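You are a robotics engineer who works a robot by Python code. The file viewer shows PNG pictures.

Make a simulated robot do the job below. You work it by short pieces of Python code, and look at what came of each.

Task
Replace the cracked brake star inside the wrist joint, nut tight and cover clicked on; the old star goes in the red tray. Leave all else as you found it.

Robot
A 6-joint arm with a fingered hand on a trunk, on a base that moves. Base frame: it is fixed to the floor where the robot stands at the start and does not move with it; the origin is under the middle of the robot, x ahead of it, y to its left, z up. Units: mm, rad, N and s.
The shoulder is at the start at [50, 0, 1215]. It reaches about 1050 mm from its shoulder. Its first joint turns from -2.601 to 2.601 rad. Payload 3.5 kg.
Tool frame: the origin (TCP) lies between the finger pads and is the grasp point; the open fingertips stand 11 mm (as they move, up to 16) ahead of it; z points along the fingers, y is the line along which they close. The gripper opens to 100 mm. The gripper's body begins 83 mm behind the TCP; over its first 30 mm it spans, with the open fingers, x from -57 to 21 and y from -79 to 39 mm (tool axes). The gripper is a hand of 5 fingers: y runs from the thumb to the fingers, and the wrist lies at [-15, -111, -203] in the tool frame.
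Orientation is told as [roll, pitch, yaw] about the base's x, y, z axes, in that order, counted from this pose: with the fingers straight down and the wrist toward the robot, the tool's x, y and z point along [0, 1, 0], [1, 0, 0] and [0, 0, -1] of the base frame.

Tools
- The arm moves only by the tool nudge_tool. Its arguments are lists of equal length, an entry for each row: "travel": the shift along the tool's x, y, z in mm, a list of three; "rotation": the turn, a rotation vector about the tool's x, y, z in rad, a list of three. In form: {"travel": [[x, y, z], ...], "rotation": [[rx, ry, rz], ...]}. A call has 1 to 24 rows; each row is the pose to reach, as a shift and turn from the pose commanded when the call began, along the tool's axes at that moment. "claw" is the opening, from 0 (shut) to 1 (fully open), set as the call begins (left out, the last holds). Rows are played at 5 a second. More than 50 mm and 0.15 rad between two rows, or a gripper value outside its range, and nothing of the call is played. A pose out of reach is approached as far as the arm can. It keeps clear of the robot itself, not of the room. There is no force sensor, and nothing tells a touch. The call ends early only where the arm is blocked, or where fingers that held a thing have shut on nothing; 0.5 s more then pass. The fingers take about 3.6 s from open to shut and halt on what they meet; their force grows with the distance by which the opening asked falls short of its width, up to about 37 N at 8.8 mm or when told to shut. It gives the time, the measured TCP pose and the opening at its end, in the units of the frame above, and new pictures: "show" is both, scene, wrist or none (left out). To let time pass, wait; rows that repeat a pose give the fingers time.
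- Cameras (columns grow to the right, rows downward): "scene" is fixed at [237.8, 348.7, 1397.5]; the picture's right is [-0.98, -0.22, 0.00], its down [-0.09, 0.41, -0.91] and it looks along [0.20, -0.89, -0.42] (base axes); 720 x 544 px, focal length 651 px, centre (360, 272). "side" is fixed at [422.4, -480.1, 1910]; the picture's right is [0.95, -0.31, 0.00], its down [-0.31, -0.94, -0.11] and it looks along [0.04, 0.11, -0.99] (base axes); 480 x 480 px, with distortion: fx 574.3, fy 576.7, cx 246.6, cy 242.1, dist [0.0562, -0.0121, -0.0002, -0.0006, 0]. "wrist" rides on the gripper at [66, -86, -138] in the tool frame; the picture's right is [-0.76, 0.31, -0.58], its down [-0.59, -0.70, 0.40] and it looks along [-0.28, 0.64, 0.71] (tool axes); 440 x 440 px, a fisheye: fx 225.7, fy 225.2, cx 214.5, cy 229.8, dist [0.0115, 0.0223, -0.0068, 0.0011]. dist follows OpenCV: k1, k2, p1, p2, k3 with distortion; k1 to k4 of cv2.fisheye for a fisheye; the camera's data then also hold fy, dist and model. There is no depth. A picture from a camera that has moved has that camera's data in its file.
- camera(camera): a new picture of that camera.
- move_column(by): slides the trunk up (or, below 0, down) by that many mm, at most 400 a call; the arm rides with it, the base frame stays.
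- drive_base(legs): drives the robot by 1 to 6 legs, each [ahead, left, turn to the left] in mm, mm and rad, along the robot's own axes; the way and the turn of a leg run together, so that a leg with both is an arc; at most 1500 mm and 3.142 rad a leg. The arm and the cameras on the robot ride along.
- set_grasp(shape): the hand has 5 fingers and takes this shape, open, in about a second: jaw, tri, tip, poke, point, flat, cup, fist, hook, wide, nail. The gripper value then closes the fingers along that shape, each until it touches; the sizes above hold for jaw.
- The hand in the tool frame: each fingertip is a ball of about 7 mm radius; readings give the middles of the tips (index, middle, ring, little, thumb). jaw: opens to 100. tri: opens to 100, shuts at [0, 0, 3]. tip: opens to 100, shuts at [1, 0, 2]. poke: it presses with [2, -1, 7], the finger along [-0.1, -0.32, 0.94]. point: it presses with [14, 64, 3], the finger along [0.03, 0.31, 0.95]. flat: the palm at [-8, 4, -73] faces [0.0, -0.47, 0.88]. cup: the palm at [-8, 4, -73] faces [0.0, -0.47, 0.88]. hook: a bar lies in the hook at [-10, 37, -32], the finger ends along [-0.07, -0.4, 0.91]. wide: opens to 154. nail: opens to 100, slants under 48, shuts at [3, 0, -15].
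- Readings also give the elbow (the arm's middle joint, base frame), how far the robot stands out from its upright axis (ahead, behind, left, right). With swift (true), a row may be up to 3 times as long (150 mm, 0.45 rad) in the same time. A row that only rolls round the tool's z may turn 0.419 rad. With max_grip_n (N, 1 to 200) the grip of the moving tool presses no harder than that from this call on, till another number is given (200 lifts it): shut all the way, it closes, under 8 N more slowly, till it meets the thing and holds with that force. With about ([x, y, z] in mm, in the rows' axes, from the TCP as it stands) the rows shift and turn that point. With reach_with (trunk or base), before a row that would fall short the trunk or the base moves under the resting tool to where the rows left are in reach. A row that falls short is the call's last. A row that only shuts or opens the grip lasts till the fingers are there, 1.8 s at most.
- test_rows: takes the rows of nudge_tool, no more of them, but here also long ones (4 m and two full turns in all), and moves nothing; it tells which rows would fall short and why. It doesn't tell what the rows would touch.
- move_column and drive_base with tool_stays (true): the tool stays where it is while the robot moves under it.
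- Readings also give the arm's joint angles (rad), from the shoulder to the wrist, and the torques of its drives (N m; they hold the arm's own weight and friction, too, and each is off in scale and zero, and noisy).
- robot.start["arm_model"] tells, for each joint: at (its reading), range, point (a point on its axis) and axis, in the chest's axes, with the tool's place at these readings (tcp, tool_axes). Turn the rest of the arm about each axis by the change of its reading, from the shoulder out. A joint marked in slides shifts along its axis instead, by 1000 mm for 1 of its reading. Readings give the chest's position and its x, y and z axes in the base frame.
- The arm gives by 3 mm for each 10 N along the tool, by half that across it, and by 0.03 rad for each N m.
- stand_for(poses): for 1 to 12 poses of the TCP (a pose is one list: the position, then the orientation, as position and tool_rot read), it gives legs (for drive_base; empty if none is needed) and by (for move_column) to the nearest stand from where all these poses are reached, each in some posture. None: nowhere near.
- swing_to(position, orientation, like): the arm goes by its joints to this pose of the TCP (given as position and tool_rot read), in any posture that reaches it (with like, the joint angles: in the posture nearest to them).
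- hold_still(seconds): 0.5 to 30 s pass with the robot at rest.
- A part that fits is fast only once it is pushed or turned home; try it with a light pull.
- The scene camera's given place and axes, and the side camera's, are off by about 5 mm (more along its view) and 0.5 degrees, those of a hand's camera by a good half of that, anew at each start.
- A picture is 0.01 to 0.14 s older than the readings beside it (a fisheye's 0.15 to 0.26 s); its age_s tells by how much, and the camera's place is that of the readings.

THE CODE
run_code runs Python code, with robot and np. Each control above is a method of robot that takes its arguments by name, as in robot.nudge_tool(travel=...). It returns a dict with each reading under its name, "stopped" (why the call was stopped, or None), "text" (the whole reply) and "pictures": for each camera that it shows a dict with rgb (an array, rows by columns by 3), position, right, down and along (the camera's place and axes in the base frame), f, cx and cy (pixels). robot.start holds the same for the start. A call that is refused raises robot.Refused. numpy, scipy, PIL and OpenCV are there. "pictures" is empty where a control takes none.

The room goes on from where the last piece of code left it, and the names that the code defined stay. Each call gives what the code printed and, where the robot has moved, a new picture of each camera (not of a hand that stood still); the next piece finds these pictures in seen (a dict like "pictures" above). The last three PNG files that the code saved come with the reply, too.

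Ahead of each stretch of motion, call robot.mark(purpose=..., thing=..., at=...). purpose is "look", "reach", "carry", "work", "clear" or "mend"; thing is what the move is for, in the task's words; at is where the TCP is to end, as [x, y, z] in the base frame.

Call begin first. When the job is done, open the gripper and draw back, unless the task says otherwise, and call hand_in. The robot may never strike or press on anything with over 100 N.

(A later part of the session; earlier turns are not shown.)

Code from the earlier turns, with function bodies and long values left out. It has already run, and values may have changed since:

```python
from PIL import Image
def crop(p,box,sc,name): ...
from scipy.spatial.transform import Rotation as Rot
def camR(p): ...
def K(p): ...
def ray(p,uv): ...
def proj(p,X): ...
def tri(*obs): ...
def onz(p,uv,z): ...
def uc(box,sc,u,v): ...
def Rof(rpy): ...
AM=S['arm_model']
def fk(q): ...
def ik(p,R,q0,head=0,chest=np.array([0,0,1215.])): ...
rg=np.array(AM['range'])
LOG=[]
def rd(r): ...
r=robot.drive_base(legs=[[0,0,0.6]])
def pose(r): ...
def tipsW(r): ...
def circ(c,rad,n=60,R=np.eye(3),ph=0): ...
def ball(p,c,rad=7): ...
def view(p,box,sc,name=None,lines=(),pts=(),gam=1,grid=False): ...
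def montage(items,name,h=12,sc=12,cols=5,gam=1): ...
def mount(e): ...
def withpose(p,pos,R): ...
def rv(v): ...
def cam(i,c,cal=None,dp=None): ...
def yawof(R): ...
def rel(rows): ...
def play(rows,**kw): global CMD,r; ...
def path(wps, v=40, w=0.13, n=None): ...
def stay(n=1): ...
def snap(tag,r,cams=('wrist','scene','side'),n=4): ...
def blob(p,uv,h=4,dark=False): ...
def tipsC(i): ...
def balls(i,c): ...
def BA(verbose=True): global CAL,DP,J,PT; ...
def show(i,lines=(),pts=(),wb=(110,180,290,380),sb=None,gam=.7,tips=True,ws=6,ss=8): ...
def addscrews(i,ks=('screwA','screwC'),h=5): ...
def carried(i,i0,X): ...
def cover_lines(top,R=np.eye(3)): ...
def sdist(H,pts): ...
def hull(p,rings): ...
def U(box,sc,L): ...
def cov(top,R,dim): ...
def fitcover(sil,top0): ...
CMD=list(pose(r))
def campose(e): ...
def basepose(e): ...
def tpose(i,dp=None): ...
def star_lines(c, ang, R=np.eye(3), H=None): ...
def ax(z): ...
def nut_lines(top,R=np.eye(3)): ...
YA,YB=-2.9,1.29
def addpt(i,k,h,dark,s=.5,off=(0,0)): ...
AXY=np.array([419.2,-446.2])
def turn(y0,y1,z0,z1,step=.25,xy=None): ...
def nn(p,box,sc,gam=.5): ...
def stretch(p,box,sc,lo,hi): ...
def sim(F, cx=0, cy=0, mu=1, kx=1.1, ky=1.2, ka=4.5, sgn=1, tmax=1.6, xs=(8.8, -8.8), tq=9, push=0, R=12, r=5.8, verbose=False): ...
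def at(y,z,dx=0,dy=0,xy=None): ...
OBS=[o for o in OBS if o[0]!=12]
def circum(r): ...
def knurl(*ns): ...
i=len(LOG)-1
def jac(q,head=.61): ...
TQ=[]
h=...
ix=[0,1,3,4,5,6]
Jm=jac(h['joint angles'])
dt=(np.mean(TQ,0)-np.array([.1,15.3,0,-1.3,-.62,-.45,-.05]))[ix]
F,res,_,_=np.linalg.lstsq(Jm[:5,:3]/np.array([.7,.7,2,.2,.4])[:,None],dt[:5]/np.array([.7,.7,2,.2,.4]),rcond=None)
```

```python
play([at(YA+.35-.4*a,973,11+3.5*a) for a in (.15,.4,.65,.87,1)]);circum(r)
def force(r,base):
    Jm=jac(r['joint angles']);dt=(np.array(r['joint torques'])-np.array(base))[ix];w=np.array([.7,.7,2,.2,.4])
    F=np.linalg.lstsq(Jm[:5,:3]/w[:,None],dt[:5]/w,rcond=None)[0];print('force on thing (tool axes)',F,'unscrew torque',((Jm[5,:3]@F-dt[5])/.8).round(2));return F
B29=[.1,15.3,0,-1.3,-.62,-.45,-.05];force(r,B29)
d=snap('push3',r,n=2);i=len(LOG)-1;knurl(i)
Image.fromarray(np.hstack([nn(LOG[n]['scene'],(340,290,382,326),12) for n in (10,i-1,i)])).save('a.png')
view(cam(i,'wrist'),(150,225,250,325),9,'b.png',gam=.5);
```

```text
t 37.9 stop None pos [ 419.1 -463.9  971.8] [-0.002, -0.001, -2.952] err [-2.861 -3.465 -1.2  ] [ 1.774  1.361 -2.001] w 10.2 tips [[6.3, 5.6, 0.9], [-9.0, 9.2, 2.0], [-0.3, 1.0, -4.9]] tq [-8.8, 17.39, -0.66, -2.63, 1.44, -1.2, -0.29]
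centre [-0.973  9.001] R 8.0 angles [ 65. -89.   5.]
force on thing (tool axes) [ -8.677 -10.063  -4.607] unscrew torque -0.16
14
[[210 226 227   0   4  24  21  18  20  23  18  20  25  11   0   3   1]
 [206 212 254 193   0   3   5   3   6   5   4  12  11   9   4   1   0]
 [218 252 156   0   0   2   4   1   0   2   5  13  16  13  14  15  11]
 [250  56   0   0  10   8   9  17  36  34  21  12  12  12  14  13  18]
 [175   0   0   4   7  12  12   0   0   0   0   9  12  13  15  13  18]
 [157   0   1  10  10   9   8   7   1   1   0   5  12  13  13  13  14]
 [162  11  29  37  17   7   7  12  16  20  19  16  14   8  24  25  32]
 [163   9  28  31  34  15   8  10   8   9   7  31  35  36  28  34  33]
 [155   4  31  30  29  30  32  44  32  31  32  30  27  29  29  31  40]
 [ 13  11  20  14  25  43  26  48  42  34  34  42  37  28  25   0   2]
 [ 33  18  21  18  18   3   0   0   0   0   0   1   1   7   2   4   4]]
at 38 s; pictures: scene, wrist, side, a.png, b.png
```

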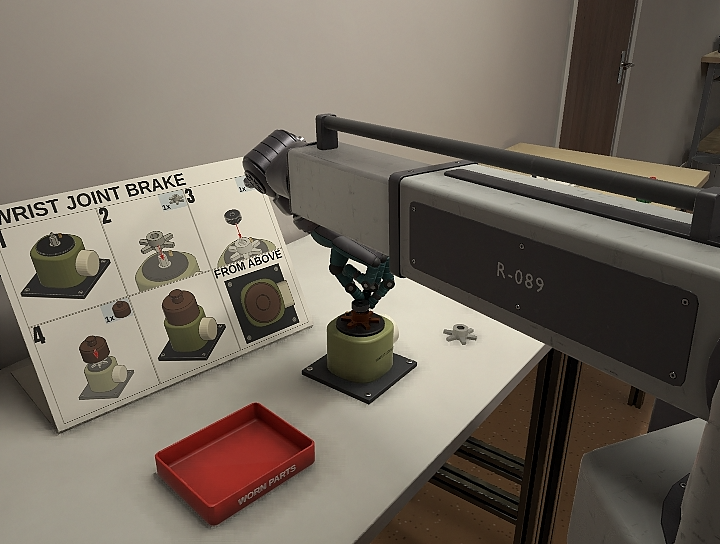

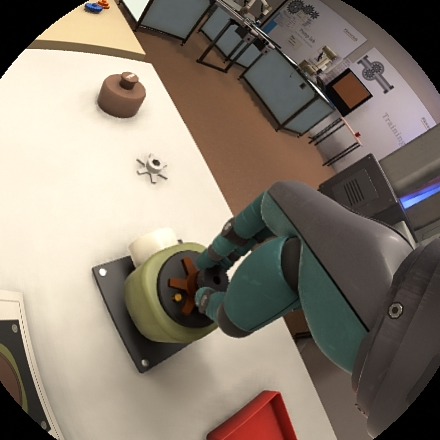

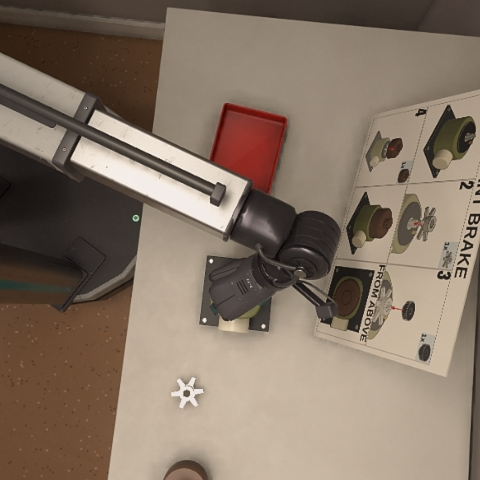

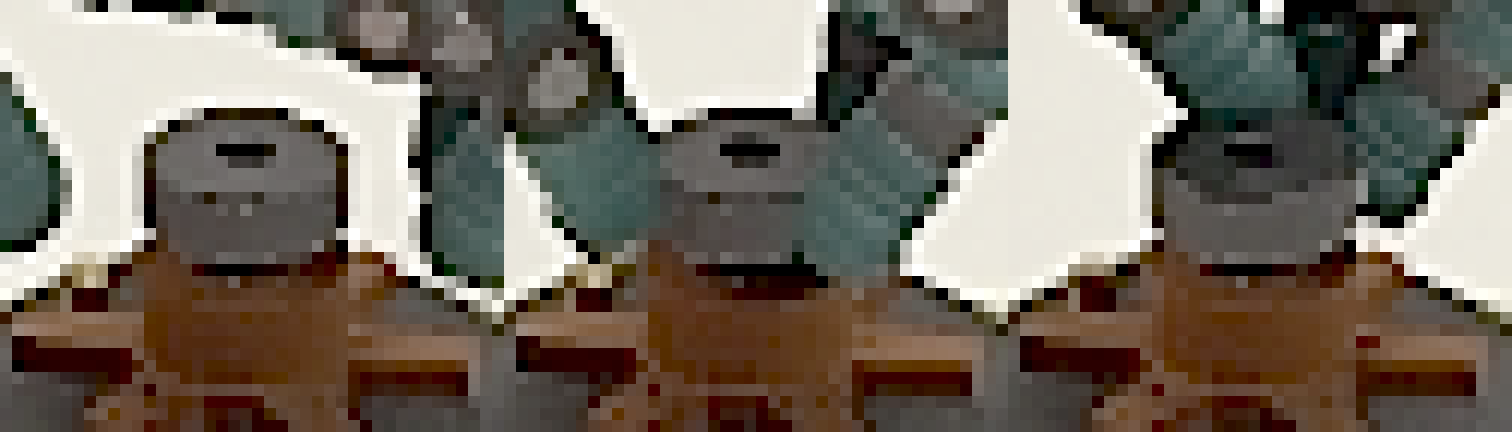

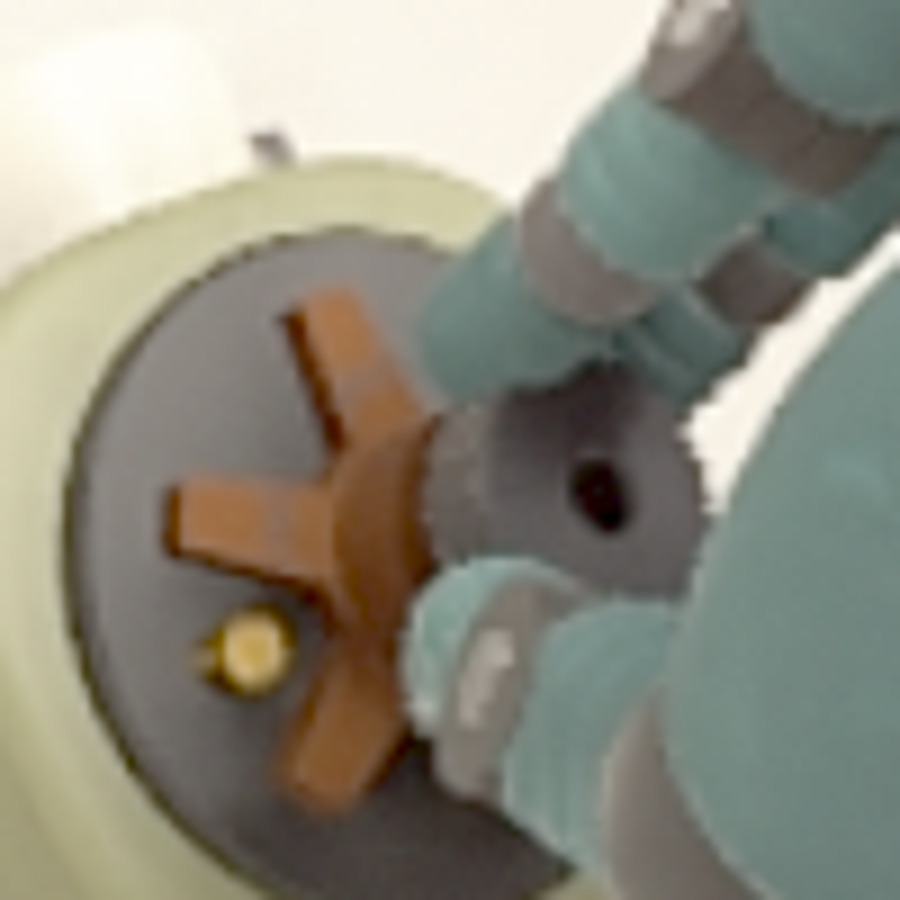

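```python
robot.mark(purpose='mend',thing='nut',at=[*AXY,973])
play([at(YA-.05+.05*a,973,14.5*(1-a)) for a in (0.02,.05,.1,.2,.35,.55,.75,.92,1)],claw=.40)
d=snap('open3',r,n=2);i=len(LOG)-1;knurl(10,i)
Image.fromarray(np.hstack([nn(LOG[n]['scene'],(340,290,382,326),12) for n in (10,i)])).save('a.png')
```

```text
t 40.1 stop None pos [ 420.7 -445.7  972.8] [-0.004, 0.004, -2.902] err [ 1.5  0.5 -0.2] [ 4.838 -2.932 -1.992] w 39.5 tips [[8.9, 26.5, 3.4], [-9.1, 27.1, 3.9], [-0.7, -27.3, 2.4]] tq [-0.57, 15.26, -1.09, -1.76, -0.59, -0.45, -0.04]
10
[[209 210 210 219 230 245 254 229 232 232 234 227 253 243 222 211 209]
 [208 215 238 229 170  95   0   2   4   1   1   2   0  88 244 252 229]
 [221 252 152   0   9  25  38  44  40  41  43  41  33  21   4   0 204]
 [212  66   6  35  40  43  47  43  55  44  36  45  47  43  39  29   1]
 [179   1  39  45  44  44  51   0   0   0   0   1  49  42  42  40  28]
 [149   6  45  43  43  44  47  45  12  13   8  32  47  41  41  41  39]
 [158   1  23  33  47  51  52  49  49  48  49  45  45  46  39  35  27]
 [158   0  20  18  27  13   2  19  22  20   6  31  33  24  30  24  18]
 [150   0  22  22  21  22  22  33  20  52  23  23  23  24  25  26  28]
 [  9  11  17  13  25  20  22  40  37  30  30  40  20  21  13   2   3]
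 [ 18  20  18  16  14   3   0   0   0   0   0   0   1   6   3   4   5]]
15
[[210 210 210 218 230 244 254 229 233 234 232 229 254 241 221 211 209]
 [208 215 238 229 169  94   0   1   1   3   1   1   0  88 243 252 228]
 [222 251 153   0   8  24  37  41  39  42  40  39  33  17   4   0 204]
 [213  66   4  33  40  42  46  42  54  44  35  46  46  42  39  27   0]
 [180   0  39  46  45  44  52   0   0   0   0   0  48  42  41  40  30]
 [150   5  45  44  43  44  45  47   9  11   9  33  47  41  40  42  39]
 [160   0  23  21  44  51  50  50  50  48  49  46  44  45  37  36  25]
 [158   1  25  24  24  17   4  18  22  23   8  30  32  24  28  22  18]
 [151   0  24  25  27  27  25  40  26  27  27  25  25  24  25  25  29]
 [  9  11  17  12  24  42  25  46  41  33  32  40  39  27  23   2   3]
 [ 21  18  17  17  15   2   0   0   0   0   0   0   1   7   3   5   5]]
at 40 s; pictures: scene, wrist, side, a.png
```

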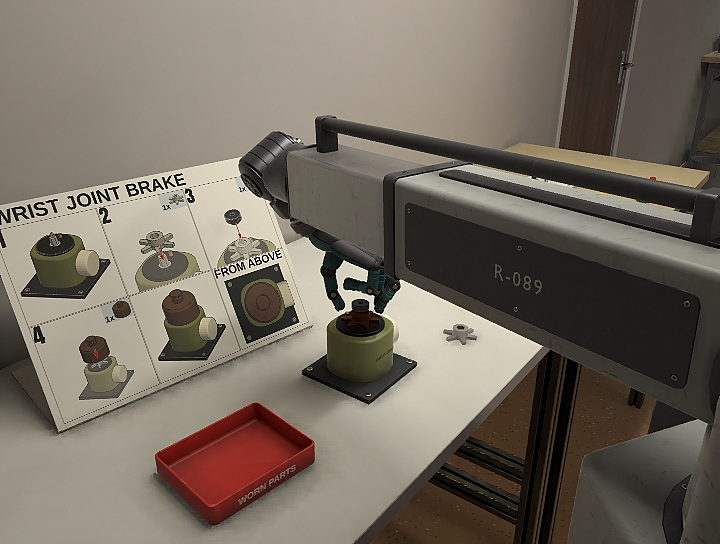

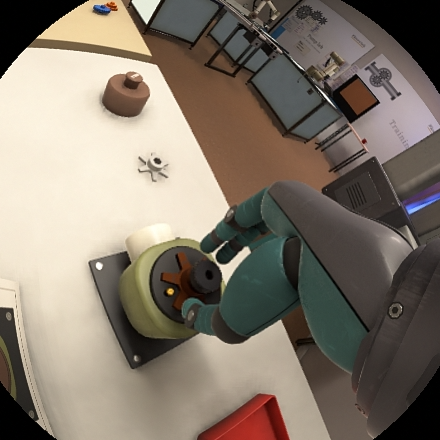

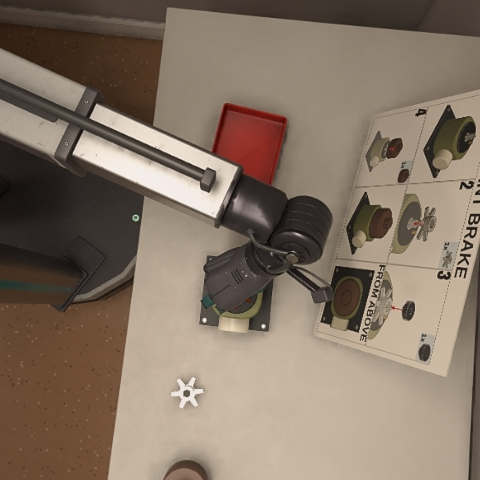

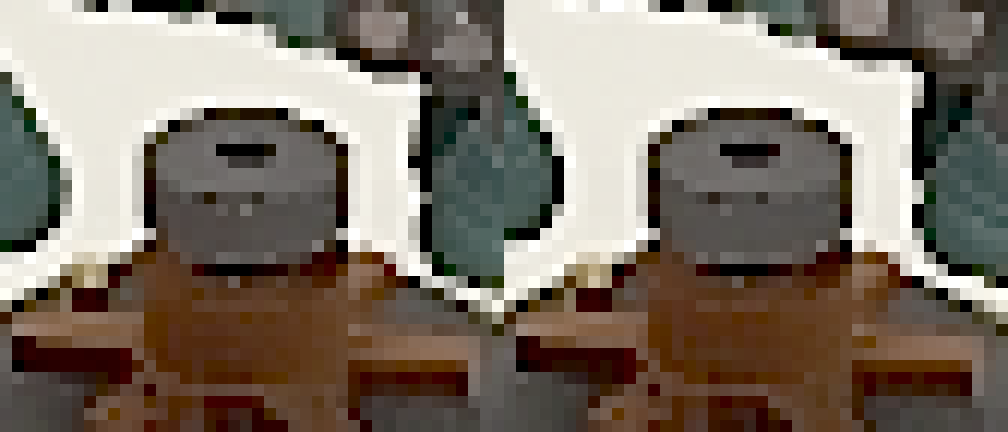

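```python
PIN=np.array([.5,0,2.8])
def tilt(y,b,z,back=0,xy=None,pin=None):
    R=Rof([0,0,y])@rv([0,-b,0]);return (np.r_[AXY if xy is None else xy,z]-R@((PIN if pin is None else pin)+[0,0,back]),R)
p,R=tilt(0,.87,970);print(R@[-15,-111,-203],R@[66,-86,-138])
for b in (.7,.87,1.05):
    q=np.array(r['joint angles']);ok=[]
    for y in np.arange(-2.3,2.3,.05):
        p,R=tilt(y,b,970);q=ik(p,R,q,.61)
        if not ((q<rg[:,0]+[0,0,-1,.006,0,.02,0])|(q>rg[:,1]+1e-3)).any(): ok.append(round(y,2))
    ok=np.array(ok);k=np.nonzero(np.diff(ok)>.06)[0];print(b,ok[0],ok[k],ok[k+1],ok[-1])
```

```text
[-111.     145.486  142.365] [-86.    148.036  38.54 ]
0.7 -2.2 [-0.7] [0.55] 1.7
0.87 -2.0 [-0.65] [0.7] 1.5
1.05 -1.9 [-0.6] [0.8] 1.1
at 40 s; pictures: none, as the robot has not moved
```

```python
def chk(rows,roll=False):
    pv=CMD
    for q in rows:
        a=Rot.from_matrix(q[1]@pv[1].T).magnitude();assert np.linalg.norm(q[0]-pv[0])<50 and a<(.419 if roll else .15),a;pv=q
    t=robot.test_rows(**rel(rows))['text'];assert t.startswith('every'),t
    return rows
def ease(n): 
    st=np.ones(n);st[0]=.5;st[-1]=.35;st[-2]=min(st[-2],.75);return np.cumsum(st)/st.sum()
BT=.87;YT=-1.95
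robot.mark(purpose='reach',thing='nut',at=tilt(YT,BT,970)[0].tolist())
play([at(YA+.25*a,973+29*a) for a in ease(4)])
r=robot.set_grasp(shape='tip');rd(r)
rows=[tilt(YA+.25+(YT-YA-.25)*a,BT*a,999-29*a*a,14*a) for a in ease(11)]
play(chk(rows),claw=.42)
r=robot.hold_still(seconds=.5);rd(r)
d=snap('tilt over',r);i=len(LOG)-1
show(i,nut_lines(PT['nuttop'])+star_lines(ax(962),np.radians(6))[3:4],PT.values(),wb=(100,150,340,390),ws=5,gam=.6)
view(cam(i,'side'),(190,230,310,340),9,'c.png',balls(i,'side'),gam=.7);
```

```text
t 41.2 stop None pos [ 420.2 -444.5 1000.5] [0.004, 0.0, -2.65] err [ 1.   1.7 -1.5] [-3.526 -1.888 -0.   ] w 39.5 tips [[8.9, 26.5, 3.4], [-9.1, 27.1, 3.9], [-0.7, -27.3, 2.4]] tq [-0.65, 14.79, -1.21, 0.04, -0.83, -0.1, 0.09]
{'stopped': None, 'time': 42.1, 'position': [420.3, -444.7, 1000.3], 'tool_rot': [0.005, 0.0, -2.651], 'grip_width': 99.6, 'fingertips': [[0.4, 54.4, -0.2], [-9.3, -8.8, -27.1], [-24.1, -17.5, -39.5], [-33.6, -16.0, -49.5], [0.3, -56.9, 3.3]], 'joint angles': [1.321, 1.555, 0.0, 0.141, -0.614, -1.773, 1.883], 'joint torques': [-0.39, 15.17, -1.49, -0.53, -0.7, -0.17, 0.03]}
t 44.7 stop None pos [ 431.9 -450.8  980.5] [-0.871, 0.004, -1.953] err [ 1.071  0.034 -0.715] [ 4.085 -0.558 -2.998] w 41.4 tips [[-0.1, 26.8, 3.6], [-9.1, -12.2, -31.7], [-0.4, -29.0, 3.1]] tq [-0.83, 16.71, -1.09, -3.92, -0.8, -0.33, 0.05]
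{'stopped': None, 'time': 45.2, 'position': [431.8, -450.7, 980.5], 'tool_rot': [-0.869, 0.005, -1.954], 'grip_width': 41.4, 'fingertips': [[-0.1, 26.8, 3.6], [-9.1, -12.2, -31.7], [-23.9, -17.6, -41.0], [-33.6, -16.0, -49.5], [-0.4, -29.0, 3.1]], 'joint angles': [1.257, 1.443, 0.0, 0.237, -0.916, -1.943, 0.876], 'joint torques': [-0.26, 17.74, -1.06, -3.94, -0.85, -0.45, 0.03]}
boxes (100, 150, 340, 390) 5 [292. 247. 412. 367.] 8
at 45 s; pictures: scene, wrist, side, a.png, b.png, c.png
```

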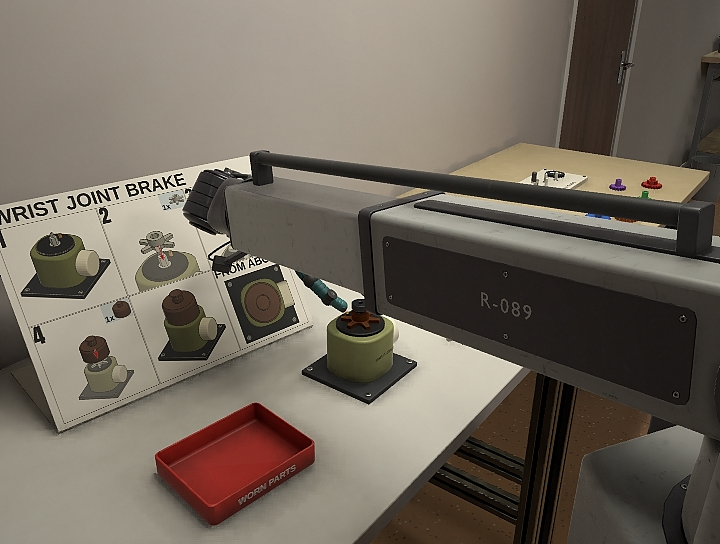

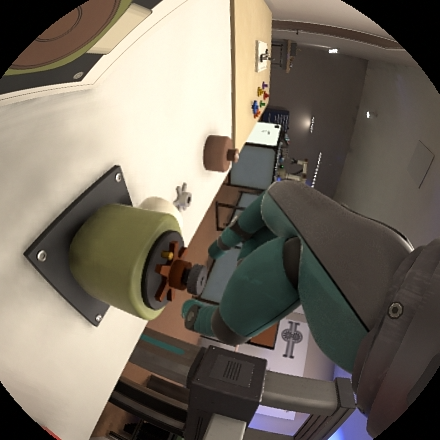

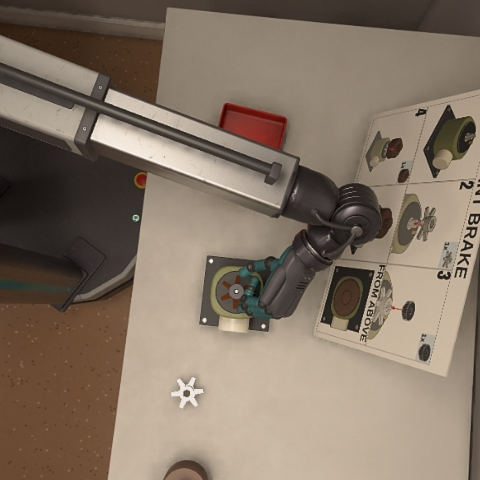

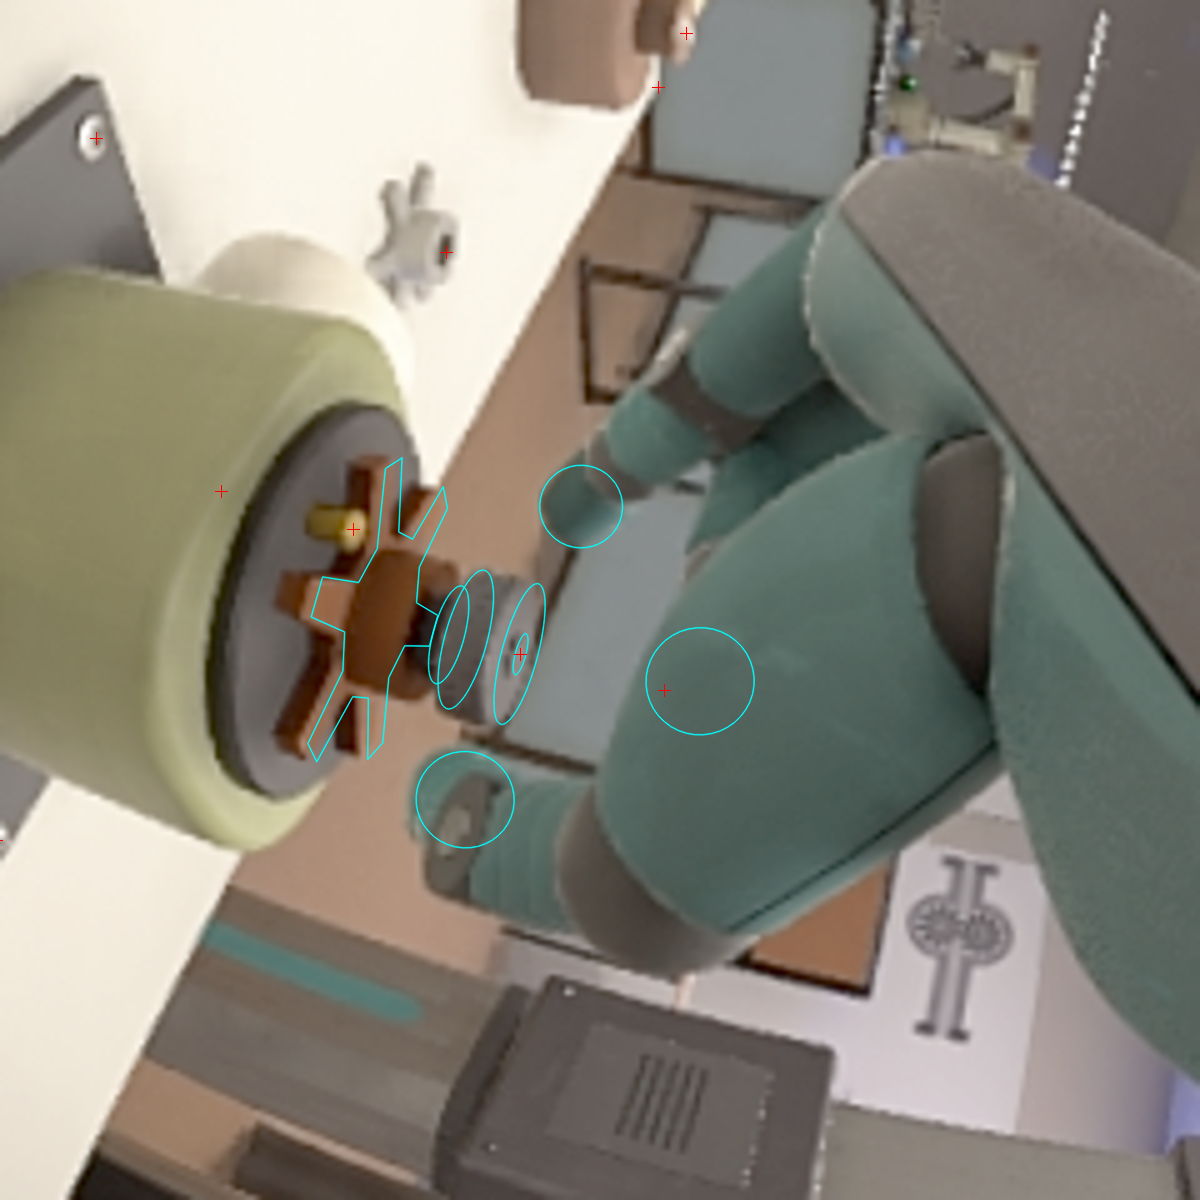

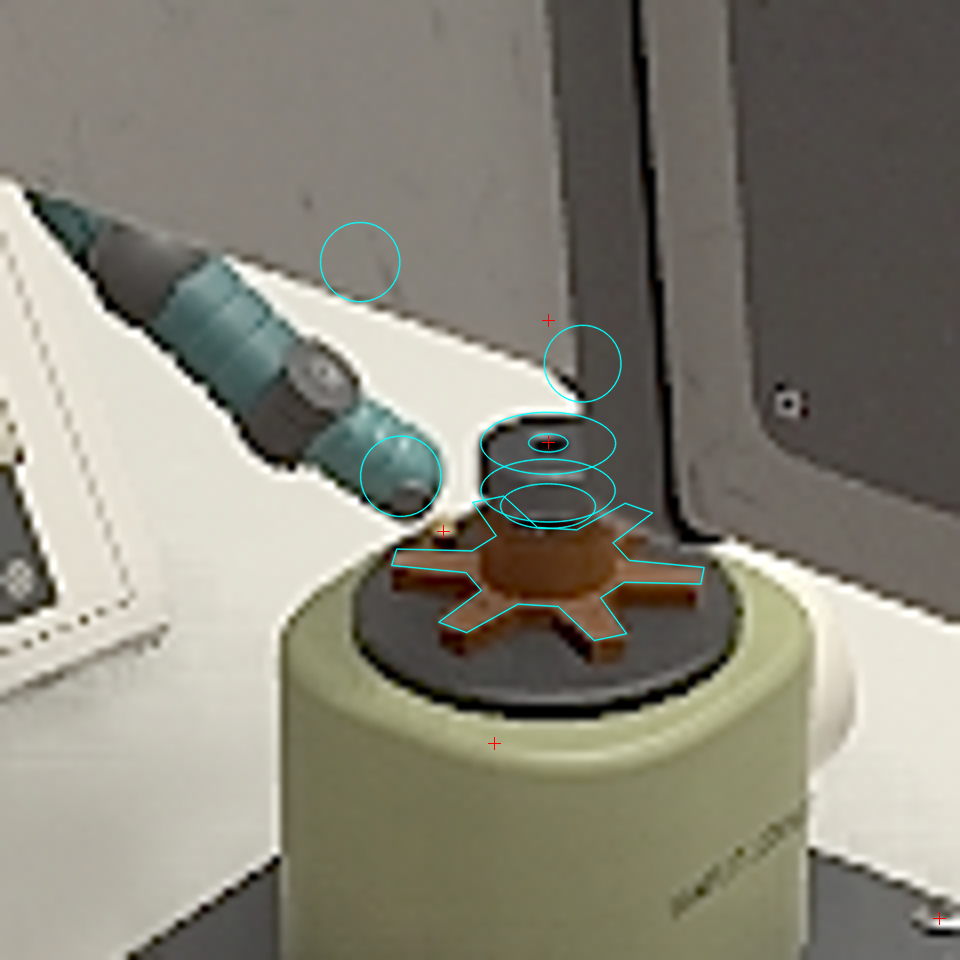

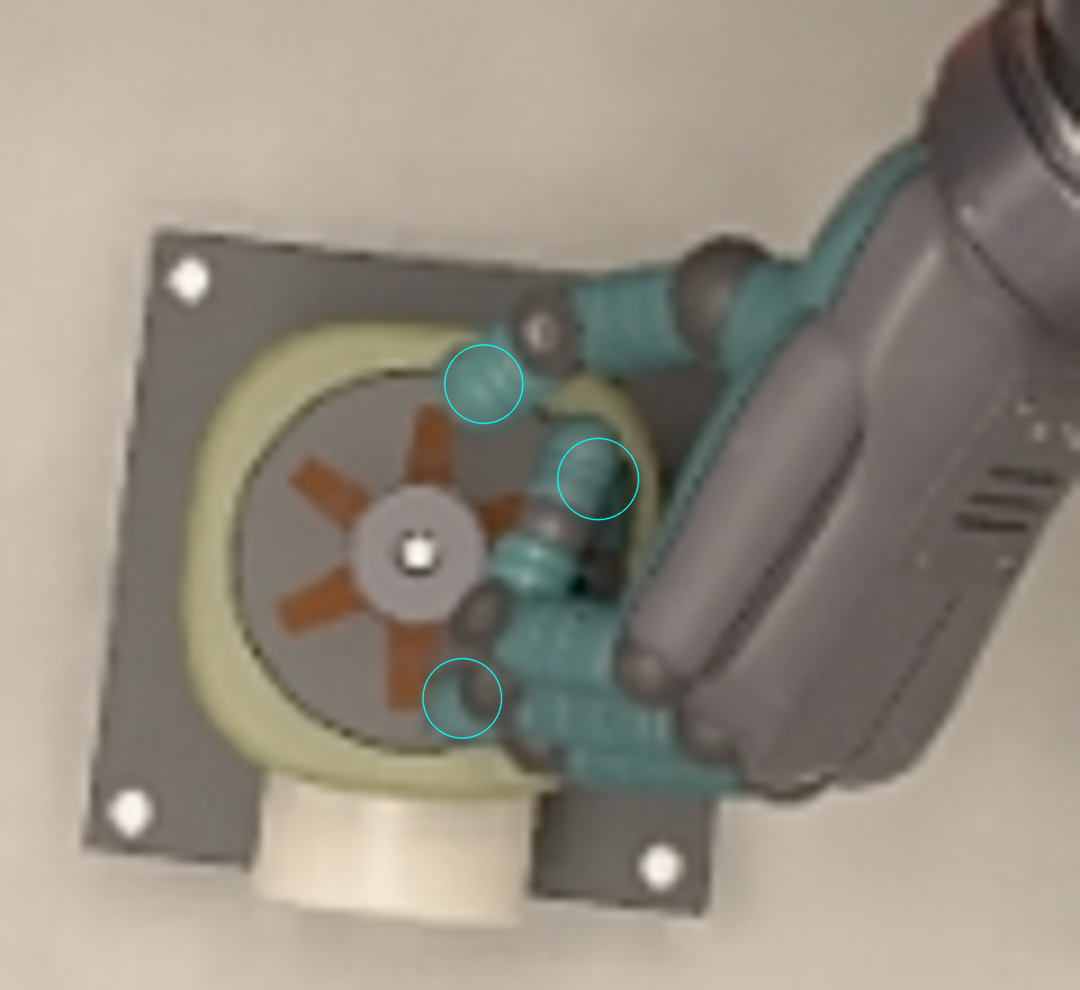

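```python
montage([(k,d['wrist'],proj(cam(16,'wrist'),PT[k])[0]) for k in ('screwA','screwB','screwD','star','nuttop','pin','cov2')],'a.png',cols=4,sc=14,gam=.7)
view(cam(16,'wrist'),(145,230,225,320),13,'b.png',gam=.55,grid=True);
```

```text
at 45 s; pictures: a.png, b.png
```

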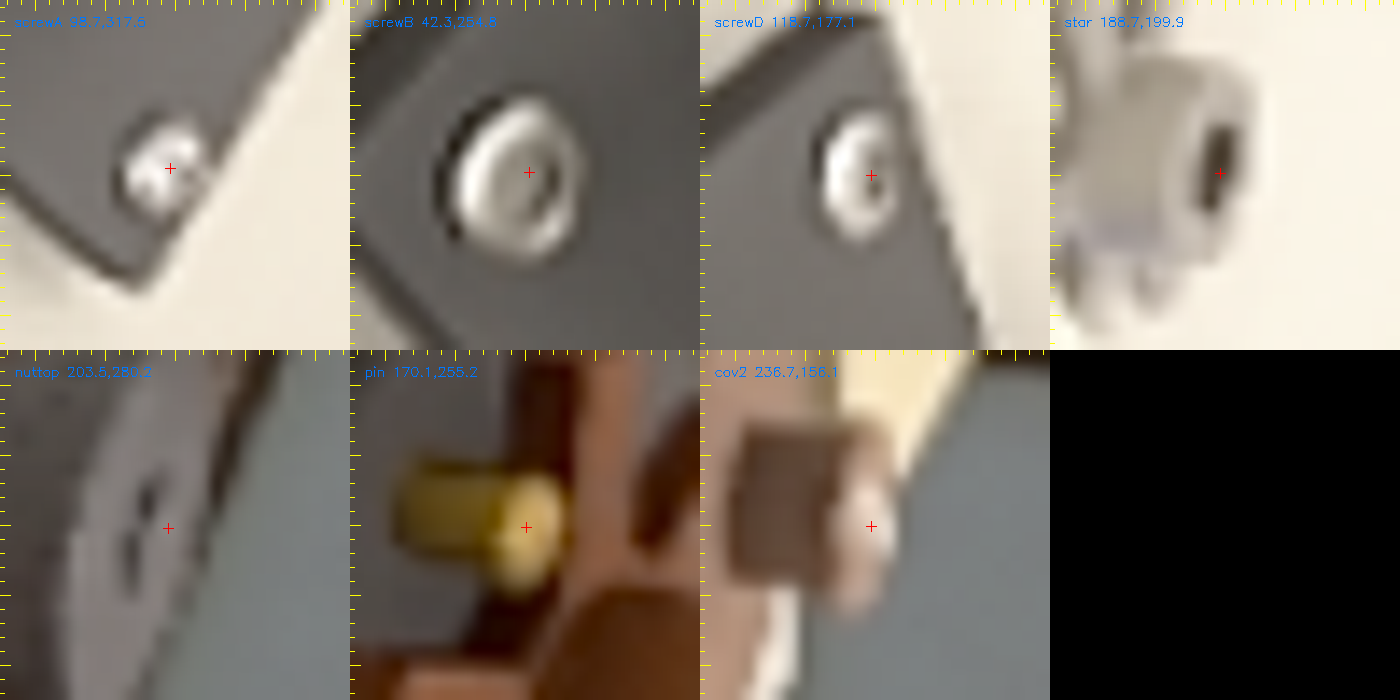

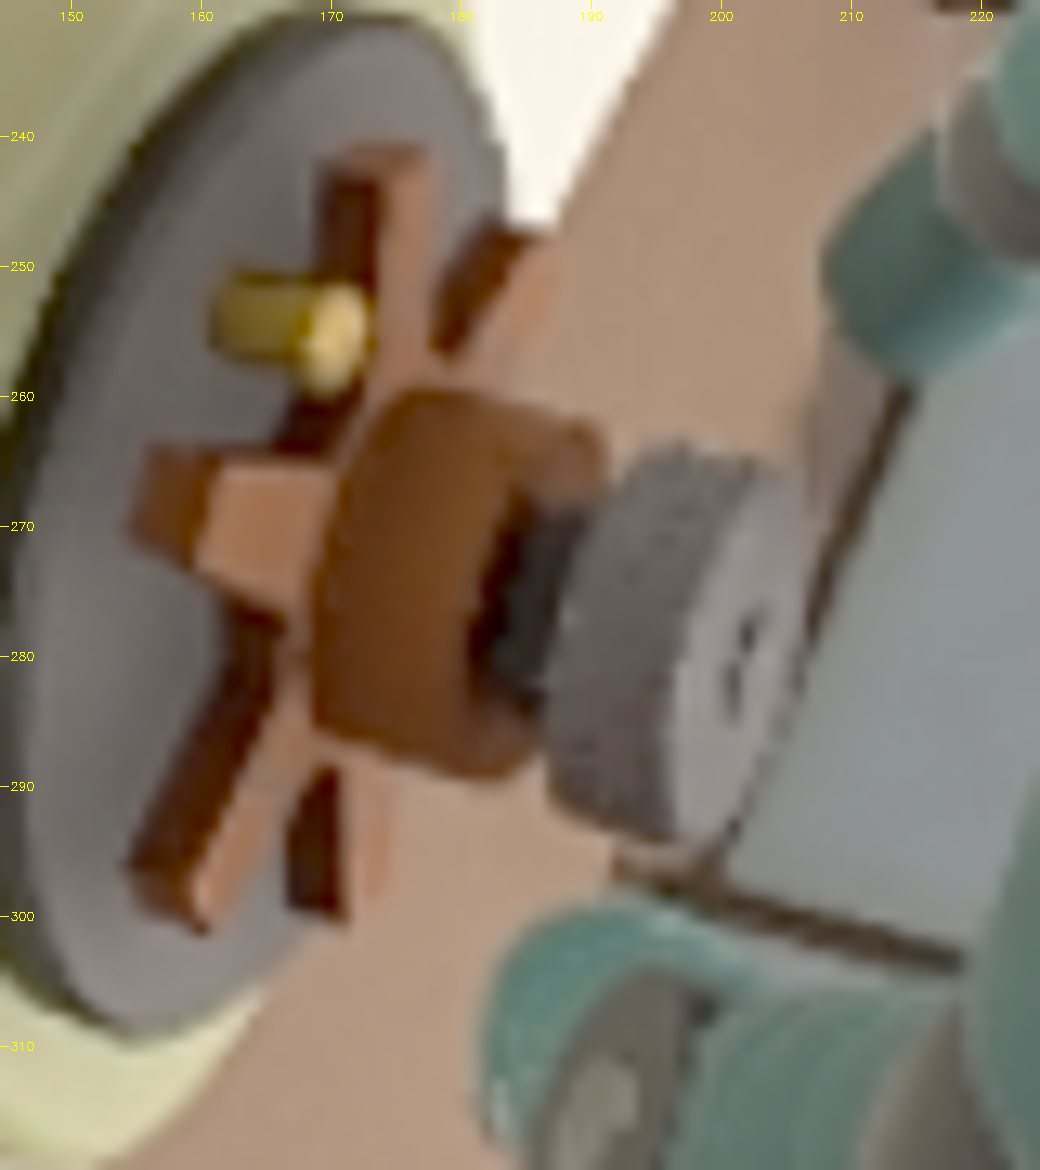

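```python
OBS=[o for o in OBS if not (o[2]=='nuttop' and o[0] in (6,7))]
for k,u in dict(screwA=(98.5,317.7),screwB=(41.9,255.2),screwD=(118.4,177.2),star=(188.6,199.6),nuttop=(201.6,280.5),pin=(170.1,255.4),cov2=(236.3,155.7)).items(): OBS.append((16,'wrist',k,u,.35))
BA();print(tpose(16)[0]-CMD[0])
def nut_lines(top,R=np.eye(3)): return [circ(top-R@[0,0,h],q,R=R) for h,q in ((0,3.5),(0,12),(8,12),(13,7.5))]
view(cam(16,'wrist'),(145,230,225,320),11,'c.png',nut_lines(PT['nuttop'])+star_lines(PT['nuttop']-[0,0,13],np.radians(6))[::3],gam=.55);
```

```text
scene [0.58  7.744 3.277] [2.905 3.621 4.02 ] sd [2.815 3.848 3.058] [2.594 2.444 2.81 ]
side [-0.267  1.895 -5.842] [ 0.263 -6.096 -2.348] sd [2.444 2.296 4.088] [2.302 2.452 2.846]
wrist [-1.993  2.512 -0.355] [-1.57   3.04  -3.457] sd [0.537 0.615 0.691] [1.644 1.716 2.381]
J [ 419.788 -446.724   -0.423   52.793  869.224] [0.496 0.493 0.003 0.228 0.854]
{'star': [283.0, -583.9, 876.1], 'boardTop': [648.6, -645.1, 1125.4], 'tbl': [462.5, 109.4, 858.7], 'tbl2': [32.9, -848.6, 858.6], 'pin': [441.5, -456.4, 949.6], 'cov2': [236.8, -727.6, 921.3], 'knobtop': [419.8, -446.7, 999.2], 'nuttop': [419.8, -446.7, 973.9], 'screwA': [393.3, -376.9, 869.2], 'screwB': [489.6, -420.2, 869.2], 'screwC': [350.0, -473.2, 869.2], 'screwD': [446.3, -516.5, 869.2]}
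0 [-0.891 -1.805 -0.17 ] [0.975 0.637 0.438]
1 [-10.552  -6.802   0.55 ] [ -0.812   0.192 -22.454]
2 [ 0.779 -0.478 -0.593] [ 0.222 -0.767 -0.055]
3 [ 0.904 -0.232  0.367] [ 2.467 -1.61  -1.007]
4 [ 0.328 -0.765 -0.184] [-0.511 -0.262 -0.08 ]
5 [ 0.401  0.656 -0.404] [ 0.274  0.011 -0.634]
6 [-0.341 -1.794  0.275] [-1.819  0.364 14.311]
7 [-1.425  0.647 -0.115] [2.137 0.154 2.445]
9 [ 0.078 -0.231 -0.075] [ 0.591  0.097 -0.798]
11 [-1.046  0.519 -0.235] [ 1.494 -0.024  1.465]
16 [-0.066 -0.256  0.184] [ 0.169  0.105 -0.675]
rms 0.586843566584447
[ 1.18   0.666 -0.909]
at 45 s; pictures: c.png
```

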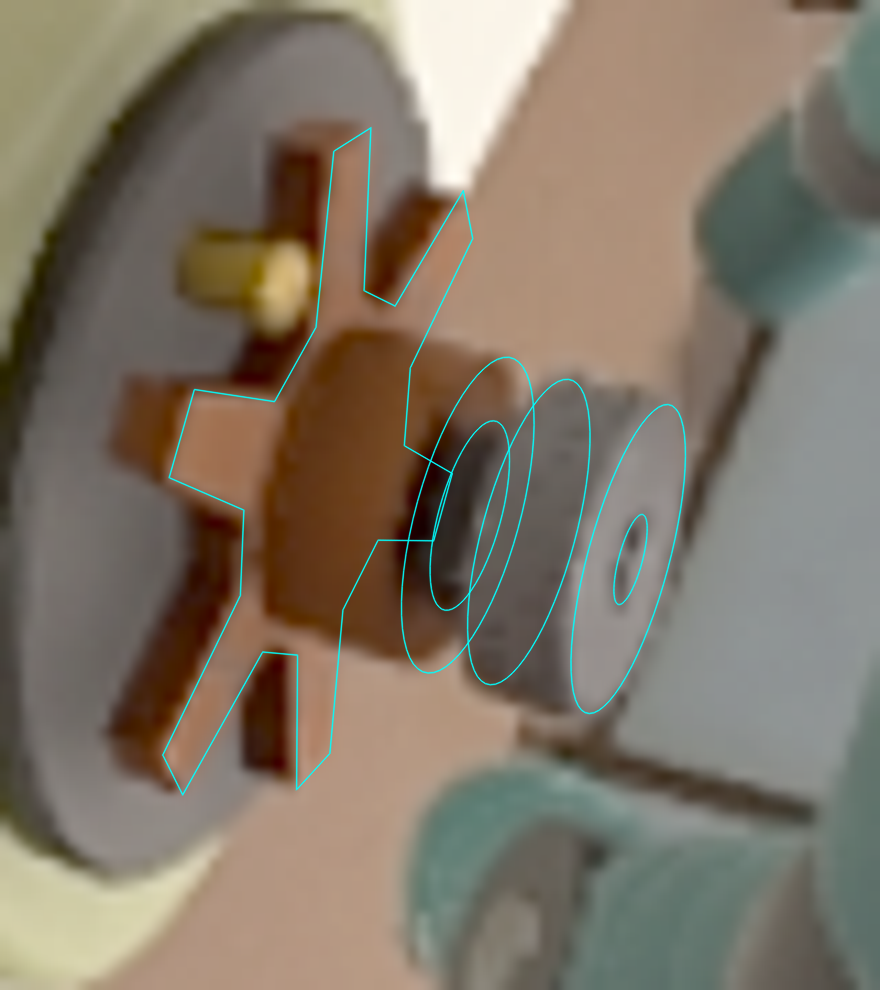

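```python
SD=[12.1,11,16,27.95,3.1,14.3,4.1,12.45]
def nut_lines(top,R=np.eye(3)): return [circ(top-R@[0,0,h],q,R=R) for h,q in ((0,3.5),(0,12),(8.2,12),(14,7.5))]
PIN=np.array([-.2,0,2.7]);XT=np.array([418.9,-447.1])
play([tilt(YT,BT,970.5,14*(1-a),XT) for a in ease(4)]);BT0=r['joint torques']
robot.mark(purpose='work',thing='nut',at=CMD[0].tolist())
play(stay(1),claw=0)
r=robot.hold_still(seconds=.5);rd(r);force(r,BT0)
d=snap('tilt grip',r);i=len(LOG)-1
def locate(i,ks=('screwA','screwB','screwD')):
    print(tpose(i)[0]-CMD[0],'tips rel. axis',tipsC(i)[[0,4]]-ax(0))
locate(i)
show(i,nut_lines(PT['nuttop'])[1:3],PT.values(),wb=(150,220,260,330),ws=9,gam=.6)
view(cam(i,'side'),(205,260,275,325),12,'c.png',balls(i,'side')[::2],gam=.7);
```

```text
t 46.3 stop None pos [ 423.6 -446.1  972.3] [-0.869, 0.004, -1.954] err [2.663 1.812 0.212] [ 3.341 -2.416 -4.002] w 41.4 tips [[-0.1, 26.8, 3.6], [-9.1, -12.2, -31.7], [-0.4, -29.0, 3.1]] tq [0.2, 16.56, -1.1, -3.03, -0.87, -0.34, -0.04]
t 48.0 stop None pos [ 420.7 -445.2  970.6] [-0.869, 0.004, -1.954] err [-0.237  2.712 -1.488] [ 3.341 -2.416 -4.002] w 19.6 tips [[-0.2, 17.5, 3.3], [-9.1, -15.1, -38.6], [-0.2, -14.8, 2.6]] tq [0.86, 18.84, -1.35, -0.17, -1.48, 0.35, 0.06]
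{'stopped': None, 'time': 48.5, 'position': [420.7, -445.3, 970.6], 'tool_rot': [-0.869, 0.004, -1.954], 'grip_width': 19.8, 'fingertips': [[-0.2, 17.5, 3.3], [-8.0, -14.9, -43.4], [-22.8, -19.7, -51.5], [-31.8, -18.5, -60.2], [-0.2, -14.8, 2.6]], 'joint angles': [1.26, 1.428, 0.0, 0.229, -0.913, -1.93, 0.887], 'joint torques': [1.07, 17.98, -0.64, -0.29, -1.37, 0.53, 0.07]}
force on thing (tool axes) [ 1.16   3.03  -2.598] unscrew torque -0.02
[ 0.473  2.328 -1.142] tips rel. axis [[ -7.369 -14.097 968.906]
 [  5.192  15.663 969.471]]
boxes (150, 220, 260, 330) 9 [299. 254. 419. 374.] 8
at 48 s; pictures: scene, wrist, side, a.png, b.png, c.png
```

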